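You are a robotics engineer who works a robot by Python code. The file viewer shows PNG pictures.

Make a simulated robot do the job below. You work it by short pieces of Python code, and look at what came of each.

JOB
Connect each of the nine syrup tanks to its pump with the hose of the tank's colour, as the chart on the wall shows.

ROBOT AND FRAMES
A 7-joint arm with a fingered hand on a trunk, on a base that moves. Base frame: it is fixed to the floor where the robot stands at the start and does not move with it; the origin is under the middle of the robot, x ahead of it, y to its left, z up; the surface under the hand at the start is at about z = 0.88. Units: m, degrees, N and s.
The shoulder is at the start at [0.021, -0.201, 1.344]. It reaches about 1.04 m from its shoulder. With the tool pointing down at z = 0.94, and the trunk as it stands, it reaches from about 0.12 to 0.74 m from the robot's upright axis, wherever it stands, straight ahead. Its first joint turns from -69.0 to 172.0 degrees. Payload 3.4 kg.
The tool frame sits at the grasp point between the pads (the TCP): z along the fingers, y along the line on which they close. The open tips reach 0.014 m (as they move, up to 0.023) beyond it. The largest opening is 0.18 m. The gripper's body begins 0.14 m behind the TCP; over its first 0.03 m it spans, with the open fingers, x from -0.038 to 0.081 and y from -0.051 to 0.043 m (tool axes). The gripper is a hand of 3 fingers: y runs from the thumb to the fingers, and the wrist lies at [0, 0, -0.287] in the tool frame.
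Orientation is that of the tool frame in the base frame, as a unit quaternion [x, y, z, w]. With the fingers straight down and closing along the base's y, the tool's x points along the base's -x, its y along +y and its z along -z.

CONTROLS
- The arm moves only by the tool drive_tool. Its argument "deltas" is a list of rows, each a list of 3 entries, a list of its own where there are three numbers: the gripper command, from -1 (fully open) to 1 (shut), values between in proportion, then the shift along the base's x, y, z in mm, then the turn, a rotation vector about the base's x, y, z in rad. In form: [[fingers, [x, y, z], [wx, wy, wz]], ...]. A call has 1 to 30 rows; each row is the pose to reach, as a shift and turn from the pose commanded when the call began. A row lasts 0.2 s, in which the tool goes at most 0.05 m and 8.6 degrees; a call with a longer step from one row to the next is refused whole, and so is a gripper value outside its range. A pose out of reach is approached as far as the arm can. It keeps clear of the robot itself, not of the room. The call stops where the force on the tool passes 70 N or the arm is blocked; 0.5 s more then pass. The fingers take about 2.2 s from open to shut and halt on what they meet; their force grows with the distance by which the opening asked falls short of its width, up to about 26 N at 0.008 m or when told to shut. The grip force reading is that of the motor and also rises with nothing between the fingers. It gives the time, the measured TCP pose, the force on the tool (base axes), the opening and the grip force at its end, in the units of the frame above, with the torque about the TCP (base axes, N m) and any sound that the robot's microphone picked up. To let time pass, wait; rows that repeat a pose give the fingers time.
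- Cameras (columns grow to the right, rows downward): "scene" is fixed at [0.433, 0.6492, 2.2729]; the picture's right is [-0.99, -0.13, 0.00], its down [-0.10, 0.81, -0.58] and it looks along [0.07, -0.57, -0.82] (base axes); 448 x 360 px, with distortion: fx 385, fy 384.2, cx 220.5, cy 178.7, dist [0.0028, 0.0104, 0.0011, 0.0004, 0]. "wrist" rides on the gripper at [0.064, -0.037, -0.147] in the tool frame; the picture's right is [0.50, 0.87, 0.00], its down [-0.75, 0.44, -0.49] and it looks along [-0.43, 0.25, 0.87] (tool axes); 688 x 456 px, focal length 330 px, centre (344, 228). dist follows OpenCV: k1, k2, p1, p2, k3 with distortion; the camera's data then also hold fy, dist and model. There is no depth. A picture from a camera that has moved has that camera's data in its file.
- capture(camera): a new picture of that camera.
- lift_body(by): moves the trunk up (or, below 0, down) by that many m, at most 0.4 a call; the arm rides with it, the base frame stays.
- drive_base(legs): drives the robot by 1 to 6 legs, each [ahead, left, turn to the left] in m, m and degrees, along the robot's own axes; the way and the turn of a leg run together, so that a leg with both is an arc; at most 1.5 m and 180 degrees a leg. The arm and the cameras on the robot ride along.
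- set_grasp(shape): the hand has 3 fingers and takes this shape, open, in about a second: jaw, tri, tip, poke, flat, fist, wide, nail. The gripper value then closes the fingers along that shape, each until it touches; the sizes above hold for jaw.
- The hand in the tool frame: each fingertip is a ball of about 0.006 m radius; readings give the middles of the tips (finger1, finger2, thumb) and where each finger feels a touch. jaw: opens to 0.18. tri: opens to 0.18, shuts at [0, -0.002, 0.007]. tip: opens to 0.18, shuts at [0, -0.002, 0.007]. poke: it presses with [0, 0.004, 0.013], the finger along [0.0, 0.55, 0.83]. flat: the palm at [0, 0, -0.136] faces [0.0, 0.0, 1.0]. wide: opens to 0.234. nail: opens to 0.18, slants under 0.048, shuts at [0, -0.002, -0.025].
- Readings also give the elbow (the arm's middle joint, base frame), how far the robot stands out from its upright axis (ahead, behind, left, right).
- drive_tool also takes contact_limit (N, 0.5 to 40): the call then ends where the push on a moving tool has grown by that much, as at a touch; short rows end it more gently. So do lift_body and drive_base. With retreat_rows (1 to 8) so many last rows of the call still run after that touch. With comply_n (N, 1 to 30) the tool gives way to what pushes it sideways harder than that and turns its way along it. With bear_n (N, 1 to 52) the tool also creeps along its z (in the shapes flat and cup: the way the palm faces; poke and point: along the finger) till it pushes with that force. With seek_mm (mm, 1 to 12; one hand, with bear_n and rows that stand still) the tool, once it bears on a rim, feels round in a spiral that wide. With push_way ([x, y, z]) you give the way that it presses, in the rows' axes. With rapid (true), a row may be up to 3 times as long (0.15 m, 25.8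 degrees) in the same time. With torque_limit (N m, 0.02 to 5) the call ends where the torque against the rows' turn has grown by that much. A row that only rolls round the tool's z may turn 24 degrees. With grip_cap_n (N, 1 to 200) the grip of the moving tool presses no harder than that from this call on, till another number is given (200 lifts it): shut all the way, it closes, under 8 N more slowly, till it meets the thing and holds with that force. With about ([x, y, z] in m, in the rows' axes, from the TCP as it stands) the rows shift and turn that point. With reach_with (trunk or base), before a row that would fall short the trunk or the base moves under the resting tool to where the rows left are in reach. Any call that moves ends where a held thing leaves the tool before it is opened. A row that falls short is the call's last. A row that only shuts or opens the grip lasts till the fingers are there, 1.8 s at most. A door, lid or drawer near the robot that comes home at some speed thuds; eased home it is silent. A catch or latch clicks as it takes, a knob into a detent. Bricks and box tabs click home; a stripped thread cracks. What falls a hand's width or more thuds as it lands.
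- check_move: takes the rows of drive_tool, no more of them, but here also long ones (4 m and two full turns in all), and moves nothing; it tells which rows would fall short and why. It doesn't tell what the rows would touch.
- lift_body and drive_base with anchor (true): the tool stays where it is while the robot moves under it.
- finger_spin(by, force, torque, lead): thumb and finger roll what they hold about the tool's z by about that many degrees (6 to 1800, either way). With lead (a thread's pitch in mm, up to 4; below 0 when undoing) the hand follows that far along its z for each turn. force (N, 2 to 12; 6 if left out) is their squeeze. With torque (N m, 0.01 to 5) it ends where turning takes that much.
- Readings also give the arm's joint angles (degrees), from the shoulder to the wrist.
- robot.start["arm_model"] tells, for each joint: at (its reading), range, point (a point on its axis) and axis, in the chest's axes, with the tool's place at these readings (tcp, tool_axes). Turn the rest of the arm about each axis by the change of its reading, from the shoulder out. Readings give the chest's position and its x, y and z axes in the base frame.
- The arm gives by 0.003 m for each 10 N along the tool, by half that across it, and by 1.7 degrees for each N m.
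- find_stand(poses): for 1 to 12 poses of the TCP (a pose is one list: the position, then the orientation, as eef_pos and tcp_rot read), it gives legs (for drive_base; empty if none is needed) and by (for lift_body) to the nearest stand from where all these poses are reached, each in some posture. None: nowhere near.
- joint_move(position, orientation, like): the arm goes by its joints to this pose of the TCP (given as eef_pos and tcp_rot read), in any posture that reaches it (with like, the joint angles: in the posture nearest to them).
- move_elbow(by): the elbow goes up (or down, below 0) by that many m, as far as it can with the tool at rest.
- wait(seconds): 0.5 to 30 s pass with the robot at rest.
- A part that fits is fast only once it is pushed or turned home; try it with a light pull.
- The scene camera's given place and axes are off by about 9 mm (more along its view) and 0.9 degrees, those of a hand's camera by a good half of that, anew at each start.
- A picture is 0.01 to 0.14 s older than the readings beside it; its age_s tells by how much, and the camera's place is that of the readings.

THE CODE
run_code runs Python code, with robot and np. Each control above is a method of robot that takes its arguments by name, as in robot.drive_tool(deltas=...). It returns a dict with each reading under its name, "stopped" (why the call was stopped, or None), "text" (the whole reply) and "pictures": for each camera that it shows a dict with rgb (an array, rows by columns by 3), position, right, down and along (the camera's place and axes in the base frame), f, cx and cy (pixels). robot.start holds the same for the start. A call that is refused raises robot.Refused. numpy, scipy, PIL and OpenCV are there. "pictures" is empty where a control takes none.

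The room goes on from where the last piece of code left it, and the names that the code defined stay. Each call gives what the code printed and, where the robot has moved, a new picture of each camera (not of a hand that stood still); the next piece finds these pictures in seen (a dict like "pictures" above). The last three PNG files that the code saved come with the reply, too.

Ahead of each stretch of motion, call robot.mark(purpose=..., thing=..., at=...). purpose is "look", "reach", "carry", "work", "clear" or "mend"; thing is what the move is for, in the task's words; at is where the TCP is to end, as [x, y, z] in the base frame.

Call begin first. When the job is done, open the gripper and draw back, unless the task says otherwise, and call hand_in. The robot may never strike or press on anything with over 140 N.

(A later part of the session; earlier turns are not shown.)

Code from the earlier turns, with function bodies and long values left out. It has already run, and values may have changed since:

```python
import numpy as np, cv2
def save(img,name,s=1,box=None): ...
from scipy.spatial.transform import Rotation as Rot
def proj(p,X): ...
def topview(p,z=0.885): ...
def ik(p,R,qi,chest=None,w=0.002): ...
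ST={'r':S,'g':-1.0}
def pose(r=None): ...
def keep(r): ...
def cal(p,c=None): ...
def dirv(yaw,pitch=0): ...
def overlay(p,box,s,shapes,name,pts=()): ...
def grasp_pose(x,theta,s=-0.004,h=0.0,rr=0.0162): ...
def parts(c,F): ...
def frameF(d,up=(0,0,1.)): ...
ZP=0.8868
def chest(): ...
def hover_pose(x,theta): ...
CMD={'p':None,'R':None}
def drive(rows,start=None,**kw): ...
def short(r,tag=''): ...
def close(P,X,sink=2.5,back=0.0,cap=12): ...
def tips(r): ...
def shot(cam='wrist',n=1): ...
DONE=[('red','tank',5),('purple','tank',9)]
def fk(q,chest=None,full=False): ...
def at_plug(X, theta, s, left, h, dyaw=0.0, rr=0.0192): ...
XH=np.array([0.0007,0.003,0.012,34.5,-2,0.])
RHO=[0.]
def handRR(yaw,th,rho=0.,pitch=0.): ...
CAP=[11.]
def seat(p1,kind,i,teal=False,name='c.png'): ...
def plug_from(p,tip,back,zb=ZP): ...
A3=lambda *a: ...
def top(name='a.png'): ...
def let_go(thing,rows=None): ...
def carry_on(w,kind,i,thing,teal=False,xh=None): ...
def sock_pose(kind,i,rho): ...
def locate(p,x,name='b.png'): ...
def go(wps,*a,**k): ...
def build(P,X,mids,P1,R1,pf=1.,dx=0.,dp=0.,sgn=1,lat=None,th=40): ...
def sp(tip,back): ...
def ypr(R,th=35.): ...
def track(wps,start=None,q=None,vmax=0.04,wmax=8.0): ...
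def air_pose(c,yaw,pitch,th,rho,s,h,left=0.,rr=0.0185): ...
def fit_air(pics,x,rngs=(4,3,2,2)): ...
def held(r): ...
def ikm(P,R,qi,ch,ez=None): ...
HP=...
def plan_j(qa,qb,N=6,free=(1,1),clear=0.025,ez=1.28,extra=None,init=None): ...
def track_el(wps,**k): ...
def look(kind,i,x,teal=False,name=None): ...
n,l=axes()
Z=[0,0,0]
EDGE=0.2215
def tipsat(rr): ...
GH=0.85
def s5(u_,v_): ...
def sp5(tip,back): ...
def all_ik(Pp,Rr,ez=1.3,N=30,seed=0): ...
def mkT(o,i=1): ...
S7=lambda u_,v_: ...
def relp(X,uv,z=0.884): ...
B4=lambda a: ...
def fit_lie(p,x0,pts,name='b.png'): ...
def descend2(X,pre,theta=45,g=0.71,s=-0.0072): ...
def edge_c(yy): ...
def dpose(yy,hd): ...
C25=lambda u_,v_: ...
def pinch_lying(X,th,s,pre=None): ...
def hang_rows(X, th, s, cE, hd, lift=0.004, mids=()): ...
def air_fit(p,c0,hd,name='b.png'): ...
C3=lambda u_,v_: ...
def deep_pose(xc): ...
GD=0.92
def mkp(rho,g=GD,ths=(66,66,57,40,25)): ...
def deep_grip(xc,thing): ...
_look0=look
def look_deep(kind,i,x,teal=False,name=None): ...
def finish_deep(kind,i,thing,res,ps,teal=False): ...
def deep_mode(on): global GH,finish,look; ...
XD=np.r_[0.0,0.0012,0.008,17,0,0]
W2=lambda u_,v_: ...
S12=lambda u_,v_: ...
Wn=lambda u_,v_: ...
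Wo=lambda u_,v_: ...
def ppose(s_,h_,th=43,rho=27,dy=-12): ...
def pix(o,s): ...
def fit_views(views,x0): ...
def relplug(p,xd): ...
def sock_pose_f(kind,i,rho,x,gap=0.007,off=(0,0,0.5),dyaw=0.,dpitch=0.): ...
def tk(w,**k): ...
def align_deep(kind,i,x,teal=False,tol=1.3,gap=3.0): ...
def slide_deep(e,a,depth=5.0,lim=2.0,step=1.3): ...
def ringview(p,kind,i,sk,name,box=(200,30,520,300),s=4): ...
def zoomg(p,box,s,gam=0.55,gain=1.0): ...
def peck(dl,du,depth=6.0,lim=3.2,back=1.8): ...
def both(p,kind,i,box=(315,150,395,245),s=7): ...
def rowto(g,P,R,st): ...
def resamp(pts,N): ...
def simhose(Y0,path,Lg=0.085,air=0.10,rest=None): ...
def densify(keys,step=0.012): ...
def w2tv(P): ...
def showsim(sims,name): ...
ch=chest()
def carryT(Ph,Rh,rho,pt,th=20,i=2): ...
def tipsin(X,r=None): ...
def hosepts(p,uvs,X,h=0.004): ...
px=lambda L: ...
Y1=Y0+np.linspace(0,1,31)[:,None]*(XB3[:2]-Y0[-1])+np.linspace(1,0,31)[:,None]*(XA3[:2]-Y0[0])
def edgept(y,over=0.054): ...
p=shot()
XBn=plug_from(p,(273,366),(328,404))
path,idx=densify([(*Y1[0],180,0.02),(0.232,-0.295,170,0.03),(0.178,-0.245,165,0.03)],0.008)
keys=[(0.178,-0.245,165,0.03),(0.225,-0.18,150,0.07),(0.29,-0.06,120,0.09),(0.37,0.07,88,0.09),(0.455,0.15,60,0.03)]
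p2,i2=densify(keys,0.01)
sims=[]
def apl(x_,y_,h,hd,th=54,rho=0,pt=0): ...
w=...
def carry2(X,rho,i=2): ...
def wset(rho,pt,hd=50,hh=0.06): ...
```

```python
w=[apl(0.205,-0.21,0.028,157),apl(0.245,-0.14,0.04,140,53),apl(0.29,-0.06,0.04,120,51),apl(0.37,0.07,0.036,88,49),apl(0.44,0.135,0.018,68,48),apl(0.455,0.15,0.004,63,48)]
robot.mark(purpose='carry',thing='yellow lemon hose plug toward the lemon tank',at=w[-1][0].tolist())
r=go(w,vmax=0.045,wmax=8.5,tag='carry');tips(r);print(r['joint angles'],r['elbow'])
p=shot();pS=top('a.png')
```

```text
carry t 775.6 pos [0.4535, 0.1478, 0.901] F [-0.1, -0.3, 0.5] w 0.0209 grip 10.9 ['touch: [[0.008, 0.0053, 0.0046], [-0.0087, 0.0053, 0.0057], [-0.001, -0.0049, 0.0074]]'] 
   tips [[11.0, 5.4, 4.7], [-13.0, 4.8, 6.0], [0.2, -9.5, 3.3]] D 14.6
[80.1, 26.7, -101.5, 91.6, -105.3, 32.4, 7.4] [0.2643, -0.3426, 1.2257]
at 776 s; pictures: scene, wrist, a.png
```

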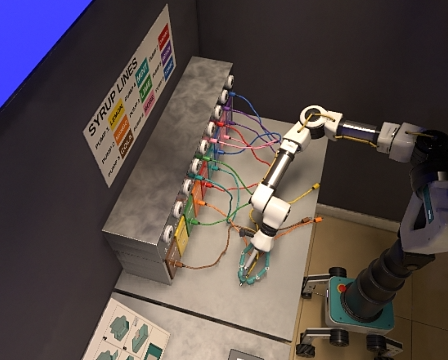

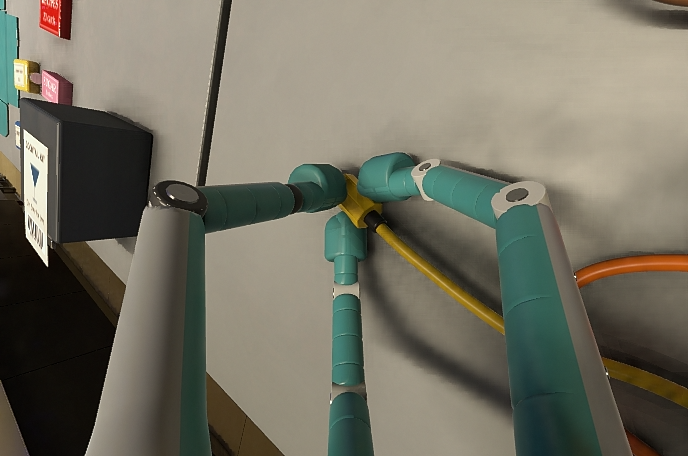

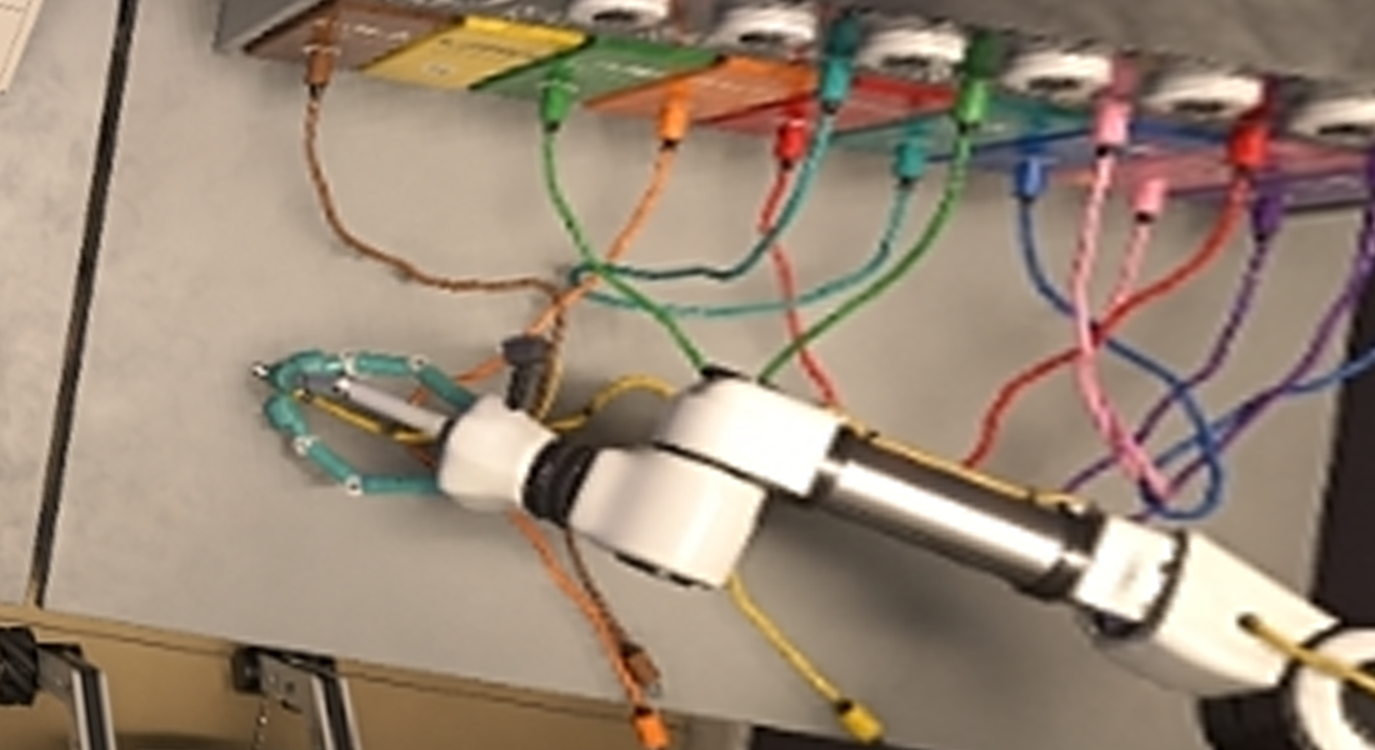

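```python
robot.mark(purpose='clear',thing='yellow plug set down before the lemon tank',at=(pose()[0]+[0,0,0.06]).tolist())
r=drive([[GH,[0,0,-3],Z],[0.76,[0,0,-3],Z],[0.69,[0,0,-1],Z],[0.68,[-2,-3,14],Z],[0.68,[-8,-12,40],Z],[0.68,[-12,-20,58],Z]],grip_cap_n=11);short(r,'release')
p=shot(n=2);pS=top('a.png')
```

```text
release t 777.4 pos [0.4407, 0.1278, 0.9607] F [1.1, -0.1, -0.3] w 0.0293 grip 0.0 []
at 777 s; pictures: scene, wrist, a.png
```

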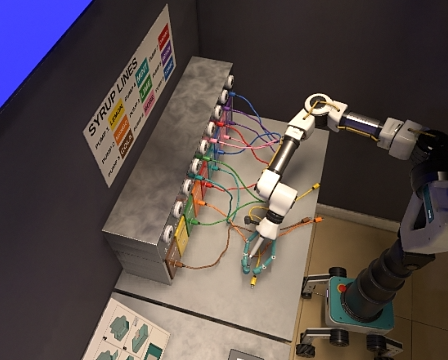

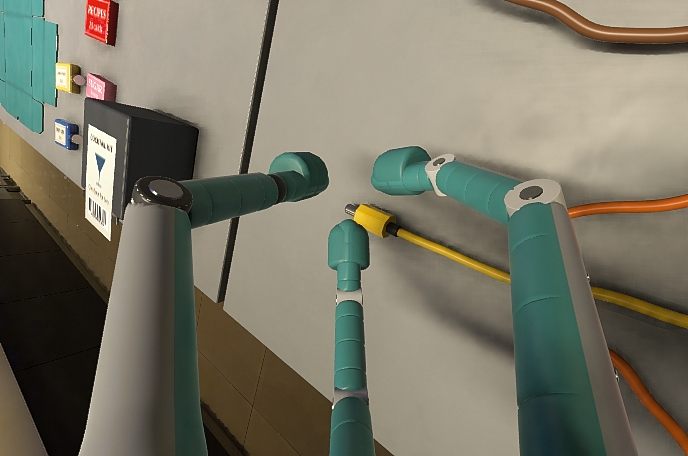

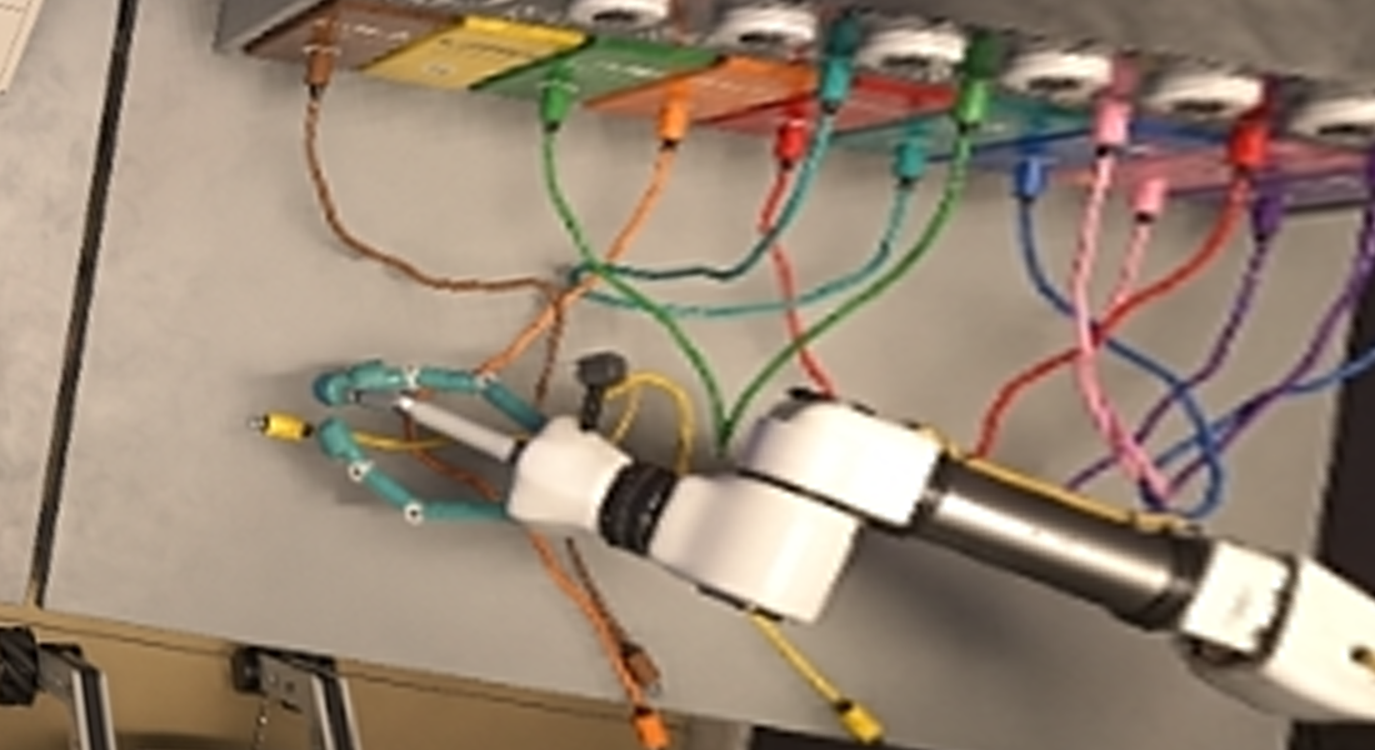

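```python
X0=plug_from(p,(346,208),(398,231));print(X0)
X=locate(p,X0,'a.png')
x_,rms,cnt=fit_air([p],np.r_[X[:2],ZP,X[2],0,6],rngs=(5,4,3,2,2));print(x_.round(4),rms,cnt)
u_=proj(cal(p),x_[:3])[0].round().astype(int);overlay(p,(u_[0]-60,u_[1]-50,u_[0]+90,u_[1]+60),6,list(parts(x_[:3],frameF(dirv(x_[3],x_[4]))).values()),'b.png')
print(XH)
```

```text
[ 0.4209  0.1519 82.2546]
plug [ 0.4208  0.1522 82.0406] moved [-0.1  0.4 -0.2] rms 0.64 frac 0.85
[ 0.4216  0.1499  0.8906 83.2218 -7.3543 12.5232] 0.6073306428842292 [98]
[ 0.0007  0.003   0.012  34.5    -2.      0.    ]
at 777 s; pictures: a.png, b.png
```

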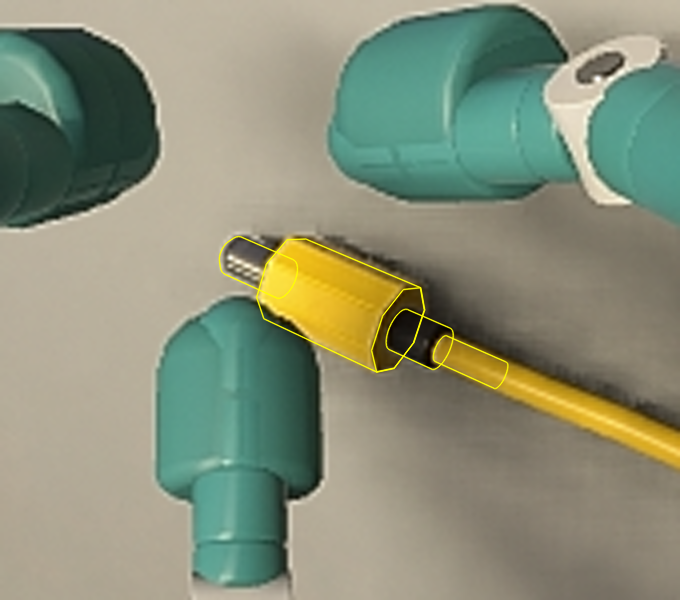

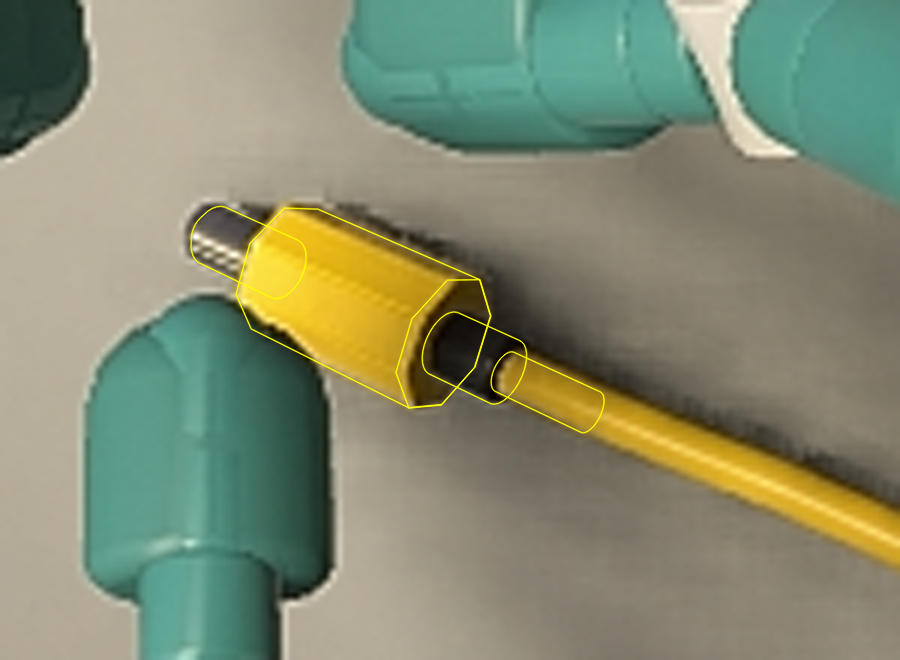

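```python
X=np.array([0.421,0.1513,82.6]);P,R=grasp_pose(X,45,s=-0.0072);qn=np.array(ST['r']['joint angles']);print(qn,ST['r']['elbow'])
def carry2(P,X,rho,pt,r1=None,i=2):
    P1,R1=sock_pose('tank',i,rho if r1 is None else r1);P1=P1+l*-0.002+[0,0,0.001]
    return build(P,X,[(0.475,0.16,0.958,55,rho*0.8,pt),(0.565,0.11,0.968,22,rho,pt*0.6)],P1,R1,sgn=-1,th=39)
for ez in (1.29,1.32,1.35):
    q0,m_,el=ikm(P,R,np.array([95,20,-125,95,-70,25,-30.]),ch,ez=ez);print('elbow',ez,q0.round(0),el.round(2))
    for rho,pt in ((-15,0),(-15,6),(-20,12),(0,8)):
        print('    ',rho,pt,end=' ');tk(carry2(P,X,rho,pt),start=(P,R),q=q0,vmax=0.055,wmax=11)
```

```text
[  84.7   31.4  -99.    99.  -103.4   37.3    9.2] [0.259, -0.3729, 1.2558]
elbow 1.29 [  92.   24. -132.   92.  -25.   11.  -76.] [ 0.28 -0.34  1.29]
     -15 0 err 0.000 n 12 dq [ 2.  4.  4.  6.  6. 10.  5.] margin 15 q6 -63..11 elbow z min 1.27 end [ 0.3  -0.26  1.27] [  89.   13. -125.   91.   20.  -62.  -47.]
     -15 6 err 0.000 n 12 dq [ 5.  5.  5.  6.  6. 12.  4.] margin 15 q6 -66..11 elbow z min 1.22 end [ 0.29 -0.27  1.23] [  82.   15. -116.   90.   17.  -64.  -54.]
     -20 12 err 0.000 n 12 dq [11.  5. 11.  6.  6. 12.  3.] margin 15 q6 -66..11 elbow z min 1.16 end [ 0.27 -0.29  1.17] [  71.   19. -102.   90.    9.  -64.  -61.]
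     0 8 err 0.000 n 12 dq [ 3.  5.  4.  8. 10. 12.  3.] margin 15 q6 -74..11 elbow z min 1.24 end [ 0.3  -0.23  1.24] [  85.    8. -119.   86.   26.  -72.  -66.]
elbow 1.32 [  97.   22. -135.  106.   51.   -3. -148.] [ 0.28 -0.33  1.32]
     -15 0 err 0.000 n 12 dq [12.  6. 14.  7. 12. 11.  9.] margin 12 q6 -72..-3 elbow z min 1.09 end [ 0.24 -0.27  1.1 ] [ 58.  15. -83.  87.   3. -70. -81.]
     -15 6 err 0.000 n 12 dq [12.  7. 15.  7. 12. 10.  8.] margin 12 q6 -72..-3 elbow z min 1.06 end [ 0.22 -0.26  1.07] [ 53.  13. -75.  87.  -1. -71. -87.]
     -20 12 err 0.000 n 12 dq [13.  7. 15.  7. 12. 10.  8.] margin 12 q6 -68..-3 elbow z min 1.02 end [ 0.19 -0.24  1.03] [ 44.  11. -64.  87.  -6. -67. -93.]
     0 8 err 0.000 n 12 dq [13.  7. 16.  9. 14. 11.  9.] margin 12 q6 -81..-3 elbow z min 1.07 end [ 0.24 -0.22  1.08] [ 56.   8. -79.  81.   1. -80. -97.]
elbow 1.35 [  97.   22. -137.  105.   43.   -1. -139.] [ 0.28 -0.33  1.32]
     -15 0 err 0.000 n 12 dq [10.  6. 13.  7.  9. 11.  9.] margin 10 q6 -71..-1 elbow z min 1.11 end [ 0.24 -0.27  1.11] [ 61.  16. -87.  88.   5. -70. -78.]
     -15 6 err 0.000 n 12 dq [11.  7. 14.  7. 10. 10.  8.] margin 10 q6 -72..-1 elbow z min 1.07 end [ 0.23 -0.26  1.08] [ 55.  14. -79.  87.   1. -71. -85.]
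     -20 12 err 0.000 n 12 dq [12.  7. 14.  7.  9. 10.  7.] margin 10 q6 -68..-1 elbow z min 1.03 end [ 0.2  -0.25  1.04] [ 46.  12. -67.  87.  -5. -67. -90.]
     0 8 err 0.000 n 12 dq [12.  7. 15.  9. 12. 11.  7.] margin 10 q6 -81..-1 elbow z min 1.09 end [ 0.24 -0.22  1.1 ] [ 58.   8. -82.  81.   3. -80. -94.]
at 777 s; pictures: none, as the robot has not moved
```

```python
Ph,Rh=hover_pose(X,45);qh,m_,el=ikm(Ph,Rh,np.array([92,24,-132,92,-25,11,-76.]),ch);print(Ph.round(3),qh.round(0),el.round(2))
pts_=[fk(qn+(qh-qn)*t,ch) for t in np.linspace(0,1,9)];print([a_[0].round(3).tolist() for a_ in pts_]);lo=min((a_[0]+HP[:,:3]@a_[1].T)[:,2].min() for a_ in pts_);print(lo)
if lo>0.912:
    robot.mark(purpose='reach',thing='yellow lemon hose plug',at=P.tolist())
    r=keep(robot.joint_move(position=Ph.tolist(),orientation=Rot.from_matrix(Rh).as_quat().tolist(),like=qh.tolist()));CMD['p']=None;short(r,'joint');print(r['joint angles'],r['elbow'])
    p=shot(n=2);X2=locate(p,X,'a.png')
```

```text
[0.434 0.123 0.937] [  97.   27. -132.   94.  -24.   15.  -75.] [ 0.27 -0.36  1.32]
[[0.438, 0.13, 0.971], [0.412, 0.137, 0.964], [0.393, 0.143, 0.96], [0.381, 0.147, 0.958], [0.377, 0.149, 0.956], [0.382, 0.148, 0.955], [0.393, 0.145, 0.951], [0.411, 0.137, 0.946], [0.434, 0.123, 0.937]]
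0.9324838754888796
joint t 779.8 pos [0.4332, 0.1232, 0.938] F [0.1, 0.0, -1.5] w 0.0296 grip 0.0 [] 
[98.1, 27.6, -131.6, 95.2, -27.4, 15.5, -71.1] [0.2676, -0.3583, 1.3177]
plug [ 0.4204  0.1537 82.3106] moved [-0.6  2.4 -0.3] rms 0.72 frac 0.90
at 780 s; pictures: scene, wrist, a.png
```

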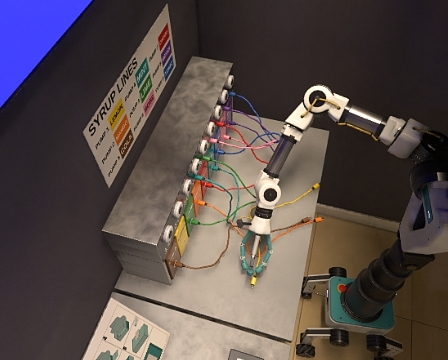

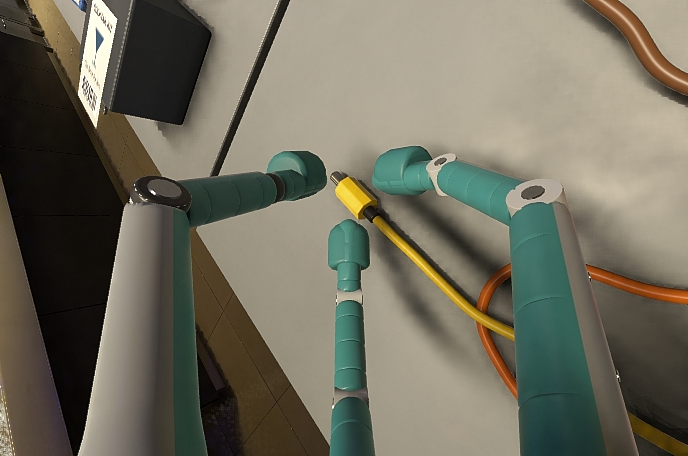

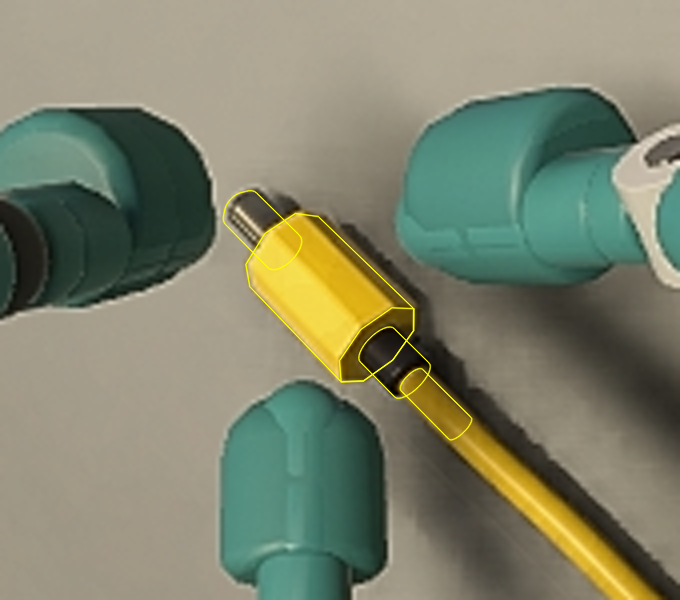

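```python
X=np.array([0.4208,0.1522,82.5]);BIAS=np.array([-0.2,1.5])
P,R=grasp_pose(X,45,s=-0.0072)
P,R,ok=descend2(X,[(P+[0.002,-0.004,0.022],R,0.71)]);print(ok,ST['r']['joint angles'],tipsin(X).tolist())
p=shot(n=2);X2=locate(p,X,'a.png')
w=carry2(P,X,-15,4);Q=track_el(w,vmax=0.055,wmax=11)
```

```text
over t 781.7 pos [0.4214, 0.1464, 0.9024] F [-1.4, -0.3, -0.8] w 0.0245 grip 0.1 [] 
touch t 783.1 pos [0.4198, 0.1444, 0.899] F [-0.5, 0.9, 2.7] w 0.0249 grip 0.2 ['touch: [[0.0141, 0.0123, 0.0142], [-0.013, 0.012, 0.0154], -]'] STOP: stopped in row 5: the force on the tool changed by as much as was asked; the commanded pose now lies on the ro
   off (mm, along/side/up) [-1.4 -0.   1.5] tip heights [0.0094, 0.0088, 0.0286]
True [93.4, 24.4, -131.4, 93.4, -28.8, 11.6, -70.9] [[-9.6, -16.0, 9.4], [-9.1, 15.4, 8.8], [12.3, 0.2, 28.6]]
plug [ 0.4212  0.152  81.4602] moved [ 0.4 -0.2 -1. ] rms 0.45 frac 0.76
err 0.000 dq [ 4.  4.  5.  6.  7. 11.  4.] margin 16 q2 14..31 elbow z min 1.24 end [ 0.29 -0.26  1.26] wrist-rack 0.279 [  87.   14. -122.   91.   20.  -62.  -49.] every row is in reach
at 783 s; pictures: scene, wrist, a.png
```

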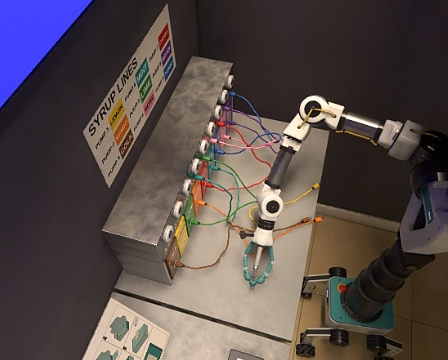

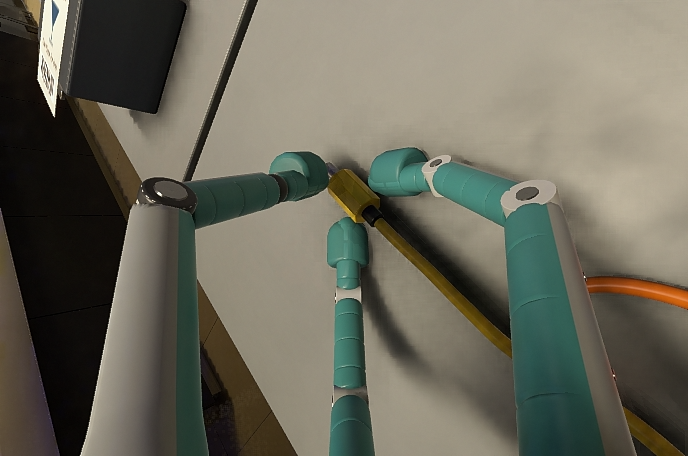

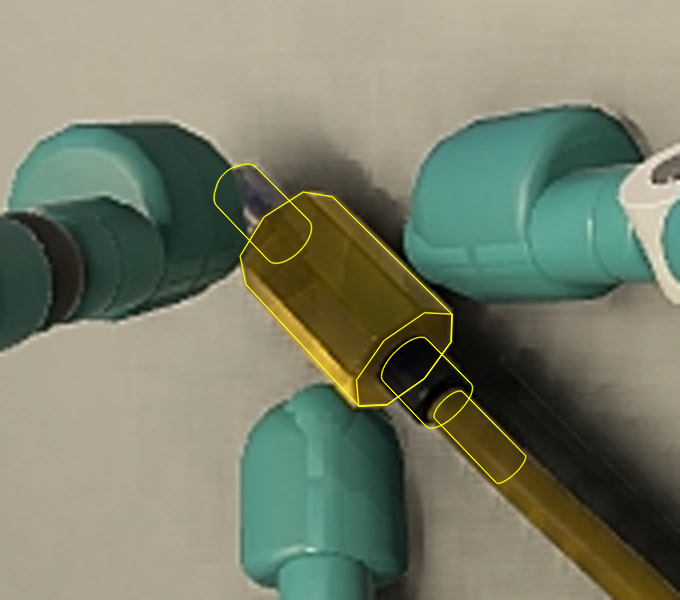

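```python
RHO[0]=-15;print(GH,look is _look0)
r=close(P,X,sink=5.0,back=-1.0,cap=CAP[0]);t=np.array(r['fingertips'])*1000
if held(r) and (t[0,1]+t[1,1])/2-t[2,1]>=14.5:
    ok,x2,ps=carry_on(w,'tank',2,'yellow hose plug into the lemon tank')
else: print('poor hold');ps=[shot()]
```

```text
0.85 True
close t 784.4 pos [0.4195, 0.1463, 0.895] F [1.5, -0.4, 4.6] w 0.0229 grip 11.2 ['mean force: [0.39, -0.71, 4.45]', 'touch: [[0.0078, 0.0048, 0.0055], [-0.0081, 0.005, 0.0055], [-0.0001, -0.0108, 0.0084]]'] 
   tips [[11.9, 4.9, 6.2], [-12.0, 5.4, 6.1], [-0.1, -12.9, 5.3]] D 18.1
go t 787.2 pos [0.6519, 0.0602, 0.9506] F [-0.6, -1.0, 0.1] w 0.0201 grip 11.0 ['touch: [[0.009, 0.0058, 0.006], [-0.0078, 0.0063, 0.0055], [0.0004, -0.0059, 0.0065]]'] 
   tips [[12.4, 6.2, 6.3], [-12.1, 6.3, 5.9], [-0.6, -9.9, 5.1]] D 16.1
   cmd-meas [ 0.4 -0.8  1.1] [89.5, 12.5, -124.7, 91.2, 20.9, -62.1, -47.0]
look t 787.2 x [ 1.   2.3 11.1] [34.2  1.6 -0.1] err [-7.6  0.8  2. ] [ 1.7 -1.1] sock [-0.5 -0.9  1. ] (28, 49) (172, 0.39) touch [[-6.4, -7.8, -0.1], [-6.7, 9.0, -0.2], [0.8, 0.6, 9.3]]
slide t 789.5 pos [0.6672, 0.0591, 0.9484] F [-1.1, 0.4, -0.2] w 0.0197 grip 11.0 ['touch: [[0.0089, 0.0067, 0.0062], [-0.008, 0.007, 0.0059], [0.0004, -0.0054, 0.0079]]'] STOP: stopped in row 6: the force on the tool changed by as much as was asked; the commanded pose now lies on the ro
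   tips [[13.3, 7.7, 6.3], [-11.2, 7.3, 6.5], [-0.6, -9.9, 5.1]] D 17.4
   travel depth 7.7
look t 789.5 x [ 1.5  3.4 11.2] [34.5 -0.   1.5] err [ 5.1 -0.2  0.3] [ 0.1 -0.8] sock [-0.3 -1.8  0.5] (20, 51) (177, 0.43) touch [[-6.0, -7.4, 0.1], [-6.5, 9.5, 0.0], [2.2, 1.1, 9.1]]
   flank height 0.21865191316124016 along -6.248612906366219
press t 791.7 pos [0.6775, 0.0586, 0.9499] F [-14.3, -1.0, 0.4] w 0.0198 grip 26.3 ['touch: [[0.009, 0.0078, 0.0047], [-0.007, 0.0082, 0.0045], [0.0001, -0.0019, 0.0057]]', 'heard: snap'] 
   tips [[12.2, 7.6, 5.6], [-9.7, 8.2, 5.4], [0.0, -5.0, 3.3]] D 12.9
pull t 792.9 pos [0.6741, 0.0578, 0.9476] F [5.7, -1.3, 5.4] w 0.0192 grip 26.4 ['touch: [[0.0086, 0.0045, 0.0046], [-0.0093, 0.005, 0.0054], [0.0002, -0.006, 0.0071]]'] 
look t 792.9 x [ 1.   2.3 12.2] [36.2 -0.1  2.4] err [14.4 -0.1 -0.5] [-0.1  1.5] sock [-0.5 -1.4  1. ] (13, 51) (147, 0.47) touch [[-7.5, -7.6, 2.7], [-7.1, 10.3, 1.9], [0.7, 0.8, 9.7]]
   pull 5.8 N, depth 14.4
OK
at 793 s; pictures: scene, wrist, a.png
```

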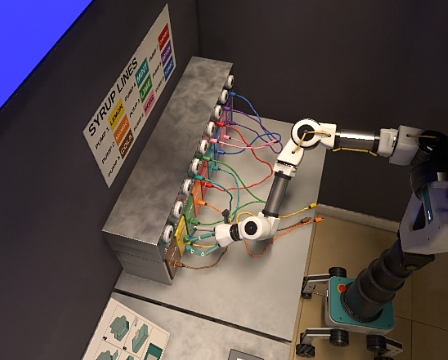

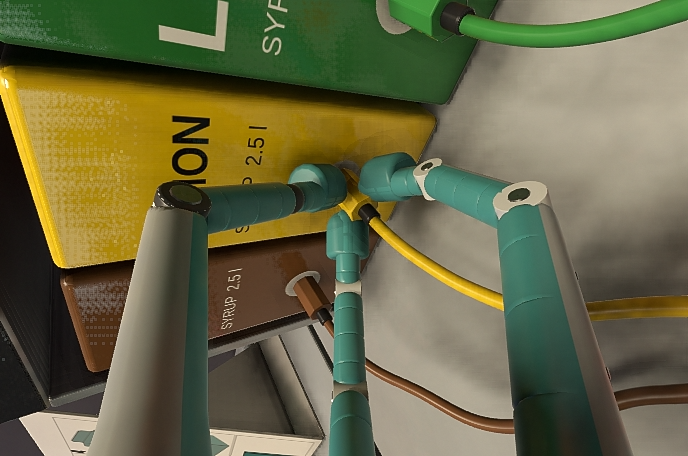

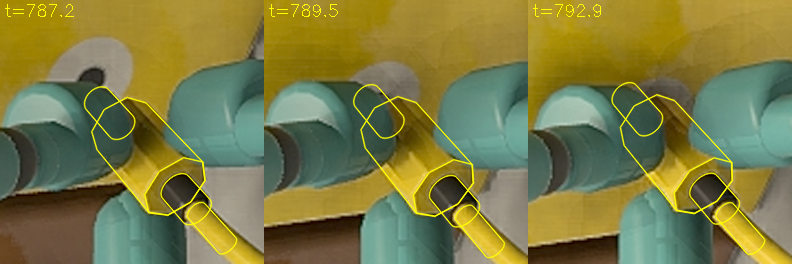

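```python
p1=let_go('yellow hose in the lemon tank');DONE.append(('yellow','tank',2));seat(p1,'tank',2);print(ST['r']['joint angles'])
pS=shot('scene',3);tv=topview(pS);save(tv,'a.png',1.25,box=(350,230,1450,850))
```

```text
let go t 795.2 pos [0.6401, 0.0569, 0.9723] F [0.4, 0.3, -0.1] w 0.0276 grip 0.0 [] 
[90.8, 14.5, -123.1, 95.9, 21.1, -65.0, -48.0]
at 795 s; pictures: scene, wrist, c.png, a.png
```

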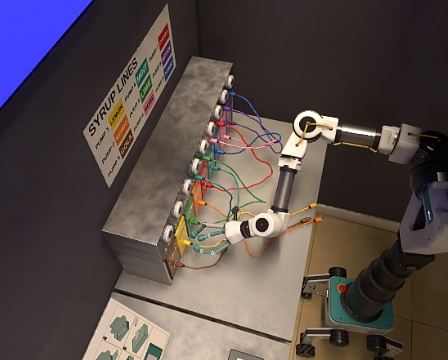

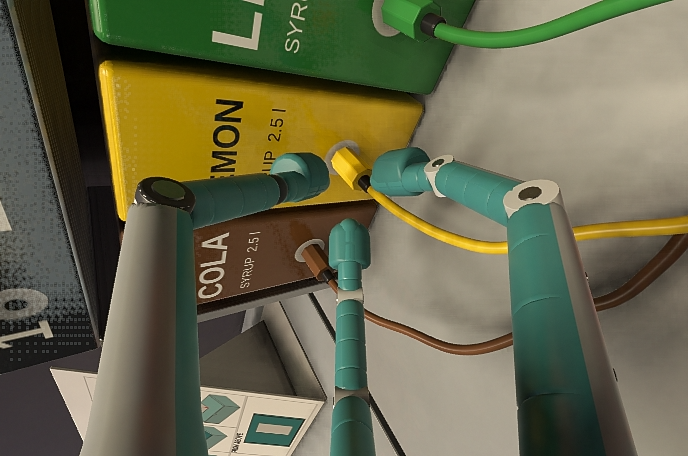

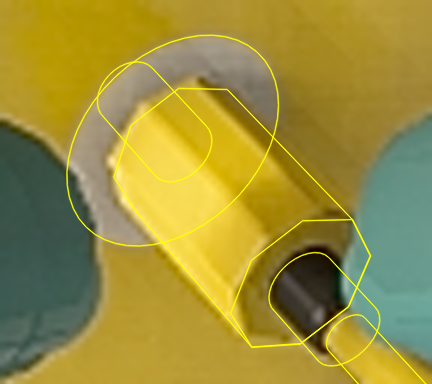

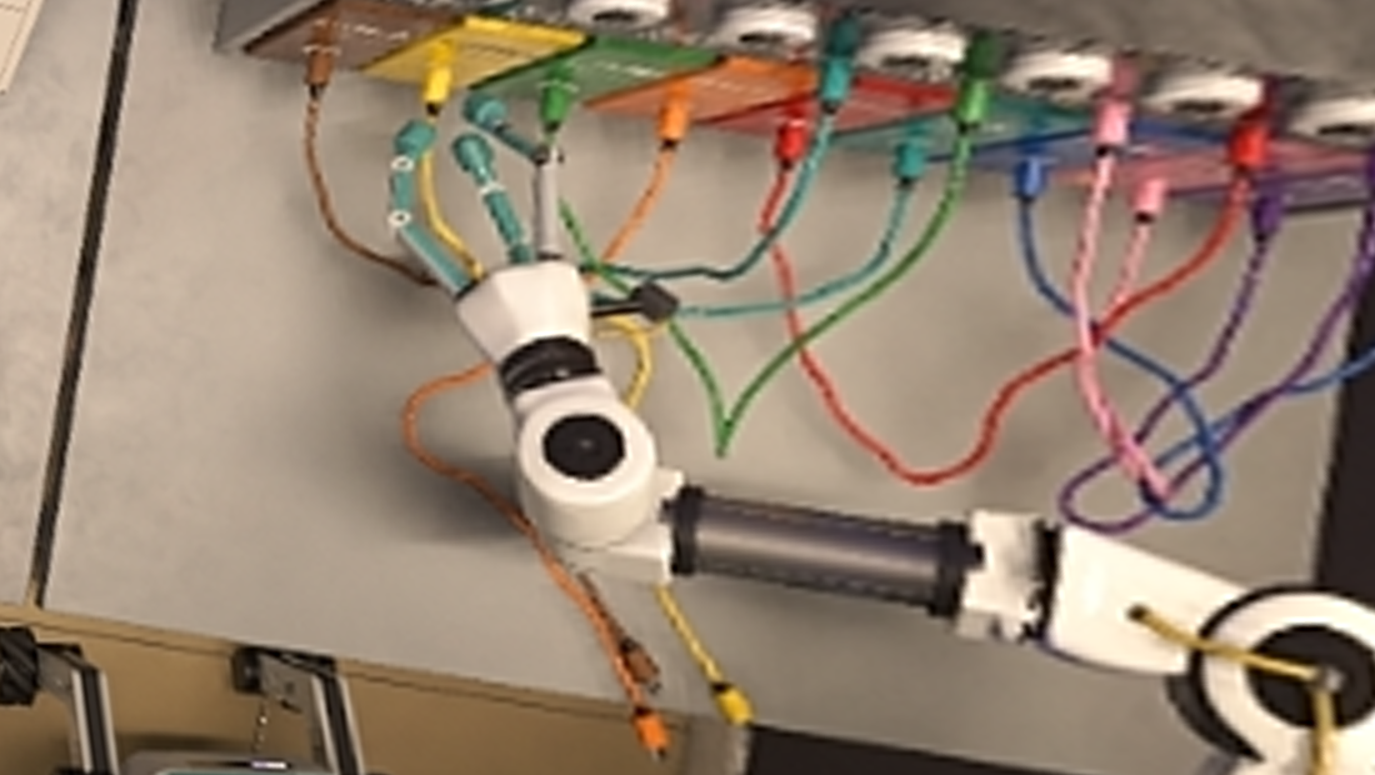

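```python
ch=chest();XB=sp((748,722),(716,684));print(XB,(XB[:2]@n[:2]-EDGE)*1000)
XO=sp((662,757),(640,703));XBr=sp((657,690),(622,643));print(XO,XBr)
for dy in (0,-12):
    Pp,Rp=at_plug(XB,55,0,0,9,dy);q_,m_,el=ikm(Pp,Rp,np.array([95,50,-125,100,-70,95,-150.]),ch,ez=1.29);print(dy,q_.round(0),round(m_),el.round(2))
def carryP(Ph,Rh,i,rho,pt,rm=None,th=20,yb=0.06):
    P1,R1=sock_pose_f('pump',i,rho,np.r_[XD[:3],th,0,0],gap=0.008);rm=rho if rm is None else rm;y0=Ph[1];y1=P1[1];hd=ypr(Rh)[0]%360
    return [(Ph+[-0.002,0.002,0.04],handRR(hd-4,46,0,0),GD),(A3(Ph[0]+0.03,y0+0.035+(y1-y0)*0.1,0.99),handRR(hd-28,36,rm*0.3,pt*0.6),GD),(A3(0.29,y0+yb+(y1-y0)*0.45,1.06),handRR(112,33,rm*0.7,pt),GD),(A3(0.42,y0+yb+(y1-y0)*0.8,1.115),handRR(70,30,rm,pt),GD),(A3(P1[0]-0.10,y1+yb*0.6,1.135),handRR(28,25,(rm+rho)/2,pt*0.6),GD),(P1-n*0.02+[0,0,0.002],R1,GD),(P1,R1,GD)]
cE=edgept(0.03);Ph,Rh=deep_pose(np.r_[cE,0.865,180,-25]);print(cE)
for ez in (1.22,1.28):
  q0,m_,el=ikm(Ph,Rh,np.array([90,30,-120,112,-70,75,-140.]),ch,ez=ez);print(q0.round(0),round(m_),el.round(2))
  for rho,pt,rm in ((0,0,-15),(0,10,-20),(-15,0,-20),(-15,10,-20),(-25,15,-25),(0,20,0)):
    print('  ',rho,pt,rm,end=' ');Q=tk(carryP(Ph,Rh,1,rho,pt,rm),start=(Ph,Rh),q=q0,vmax=0.04,wmax=8)
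```

```text
[  0.2165  -0.1941 220.0401] 18.796018186332113
[  0.1911  -0.1342 201.8945] [  0.2413  -0.1243 216.5443]
0 [  93.   35. -120.  102.  -79.   93. -156.] 16 [ 0.25 -0.4   1.29]
-12 [  93.   38. -120.  100.  -75.   91. -151.] 21 [ 0.24 -0.42  1.29]
[0.173 0.03 ]
[  81.   21. -108.   96.  -74.   78. -110.] 37 [ 0.28 -0.31  1.22]
   0 0 -15 err 0.000 n 29 dq [11.  7. 13.  8. 13. 12.  9.] margin 0 q6 -62..87 elbow z min 1.20 end [ 0.24 -0.06  1.44] [ 120.  -19. -147.   86.   51.  -61.  -41.]
   0 10 -20 err 0.000 n 30 dq [ 8.  5.  9.  8.  9. 12.  6.] margin 15 q6 -77..88 elbow z min 1.19 end [ 0.29 -0.12  1.38] [ 107.   -8. -130.   84.   38.  -74.  -55.]
   -15 0 -20 err 0.000 n 29 dq [ 8.  6. 11.  7. 11. 12.  8.] margin 0 q6 -60..87 elbow z min 1.21 end [ 0.25 -0.08  1.45] [ 120.  -15. -147.   90.   42.  -59.  -23.]
   -15 10 -20 err 0.000 n 29 dq [ 6.  5.  8.  8.  8. 11.  6.] margin 21 q6 -77..88 elbow z min 1.19 end [ 0.3  -0.16  1.35] [ 101.   -1. -124.   87.   27.  -74.  -44.]
   -25 15 -25 err 0.000 n 30 dq [ 4.  5.  4.  7.  7. 11.  4.] margin 26 q6 -81..89 elbow z min 1.18 end [ 0.3  -0.2   1.25] [  86.    5. -105.   87.   11.  -78.  -50.]
   0 20 0 err 0.000 n 29 dq [ 5.  5.  6.  9.  7. 12.  4.] margin 22 q6 -89..88 elbow z min 1.15 end [ 0.3  -0.16  1.23] [  82.   -1. -100.   79.   13.  -86.  -79.]
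[  91.   17. -122.   97.  -63.   68. -115.] 25 [ 0.29 -0.29  1.28]
   0 0 -15 err 0.000 n 29 dq [ 5.  6.  5.  8.  9. 10.  6.] margin 6 q6 -68..78 elbow z min 1.26 end [ 0.26 -0.08  1.42] [ 115.  -14. -141.   86.   47.  -66.  -45.]
   0 10 -20 err 0.000 n 30 dq [ 3.  5.  3.  9.  6. 10.  4.] margin 20 q6 -84..81 elbow z min 1.25 end [ 0.3  -0.15  1.31] [  96.   -3. -117.   82.   27.  -81.  -66.]
   -15 0 -20 err 0.000 n 29 dq [3. 5. 4. 7. 7. 9. 5.] margin 13 q6 -72..79 elbow z min 1.26 end [ 0.28 -0.14  1.39] [ 109.   -6. -133.   88.   34.  -69.  -36.]
   -15 10 -20 err 0.000 n 29 dq [ 2.  5.  2.  8.  7. 10.  4.] margin 25 q6 -82..81 elbow z min 1.25 end [ 0.3  -0.18  1.28] [  90.    2. -110.   85.   18.  -79.  -56.]
   -25 15 -25 err 0.000 n 30 dq [ 2.  5.  2.  7.  6. 10.  4.] margin 25 q6 -82..83 elbow z min 1.19 end [ 0.29 -0.2   1.19] [ 76.   5. -93.  85.   2. -79. -61.]
   0 20 0 err 0.000 n 29 dq [ 2.  5.  2. 10.  7. 11.  4.] margin 21 q6 -90..82 elbow z min 1.17 end [ 0.28 -0.15  1.19] [ 74.  -2. -90.  78.   3. -87. -88.]
at 795 s; pictures: none, as the robot has not moved
```

```python
HOSE_L=[(-0.62,0.03)]
p0,R0_=pose();q0=np.array(ST['r']['joint angles'])
Pv,Rv=at_plug(XB,55,-12,-4,55,-10);qv,m_,el=ikm(Pv,Rv,np.array([93,38,-120,100,-75,91,-151.]),ch,ez=1.31);print(Pv.round(3),qv.round(0),round(m_),el.round(2))
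Pb=p0-n*0.035+[0,0.003,0.03];qb=ik(Pb,R0_,q0,ch)[0]
mid=plan_j(qb,qv,N=7,free=(0.5,0.5),clear=0.03,ez=1.29,extra=lambda t,p_,R_:[max(0,0.985-p_[2])*10*(t<0.9)])
w=[(Pb,R0_,0.69)]+[(a_,b_,0.69) for a_,b_,_ in mid]+[(Pv,Rv,0.69)]
Q=track_el(w,vmax=0.045,wmax=8.5);print(len(Q))
```

```text
[ 0.22  -0.185  0.945] [  96.   38. -117.  101.  -72.   96. -150.] 19 [ 0.24 -0.41  1.31]
[0.57  0.09  1.005] ypr [ 17. -11.   1.] [  94.   26. -123.  110.   11.  -51.  -61.] clear 0.030 el [ 0.28 -0.34  1.3 ]
[0.527 0.102 1.011] ypr [41. -5.  4.] [  93.   34. -124.  112.   -1.  -31.  -75.] clear 0.036 el [ 0.25 -0.39  1.29]
[0.478 0.098 1.016] ypr [64.  5.  5.] [  93.   41. -124.  110.  -13.  -10.  -88.] clear 0.030 el [ 0.23 -0.43  1.29]
[0.427 0.07  1.017] ypr [88. 17.  1.] [  94.   46. -122.  107.  -24.   13. -101.] clear 0.040 el [ 0.2  -0.46  1.29]
[0.375 0.024 1.013] ypr [112.  26.  -9.] [  95.   50. -119.  104.  -36.   35. -113.] clear 0.030 el [ 0.18 -0.48  1.3 ]
[ 0.322 -0.036  1.002] ypr [138.  27. -21.] [  97.   51. -116.  101.  -47.   57. -126.] clear 0.039 el [ 0.18 -0.48  1.31]
[ 0.27  -0.106  0.981] ypr [171.  16. -29.] [  99.   47. -115.  100.  -59.   78. -138.] clear 0.059 el [ 0.2  -0.46  1.32]
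err 0.000 dq [2. 3. 2. 6. 5. 7. 6.] margin 16 q2 14..50 elbow z min 1.28 end [ 0.25 -0.39  1.36] wrist-rack 0.261 [ 106.   33. -131.  102.  -65.   86. -154.] every row is in reach
30
at 795 s; pictures: scene, wrist
```

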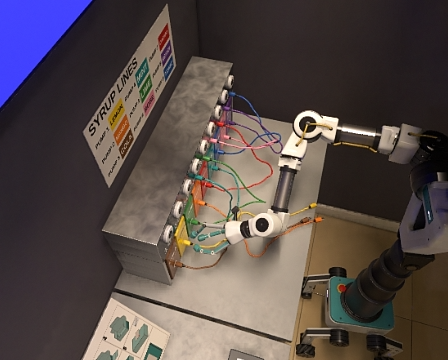

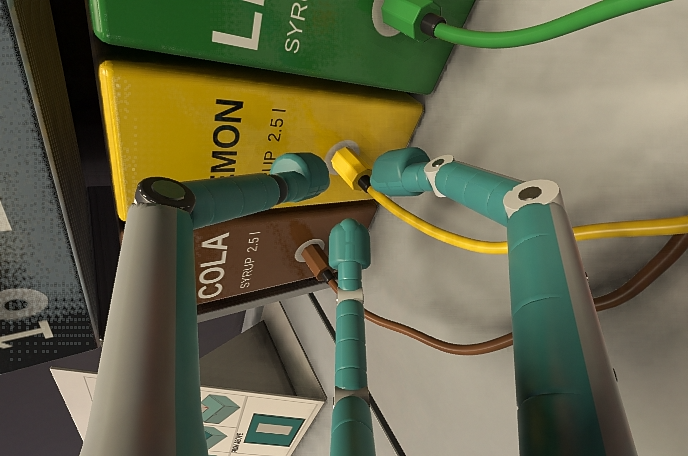

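```python
robot.mark(purpose='reach',thing='second yellow hose plug',at=grasp_pose(XB,55,s=0)[0].tolist())
r=go(w,vmax=0.045,wmax=8.5);print(r['joint angles'],r['elbow'])
p=shot(n=2);X=locate(p,XB,'a.png');pS=shot('scene',3);tv=topview(pS);save(tv,'b.png',1.25,box=(350,230,1450,850))
```

```text
go t 801.5 pos [0.2188, -0.1848, 0.9447] F [-0.3, 1.3, -0.1] w 0.0282 grip 0.0 [] 
[100.6, 35.1, -124.1, 101.7, -68.7, 91.0, -151.1] [0.2455, -0.4008, 1.3355]
plug [  0.2109  -0.2009 212.341 ] moved [-5.6 -6.8 -7.7] rms 0.32 frac 0.70
at 802 s; pictures: scene, wrist, a.png, b.png
```

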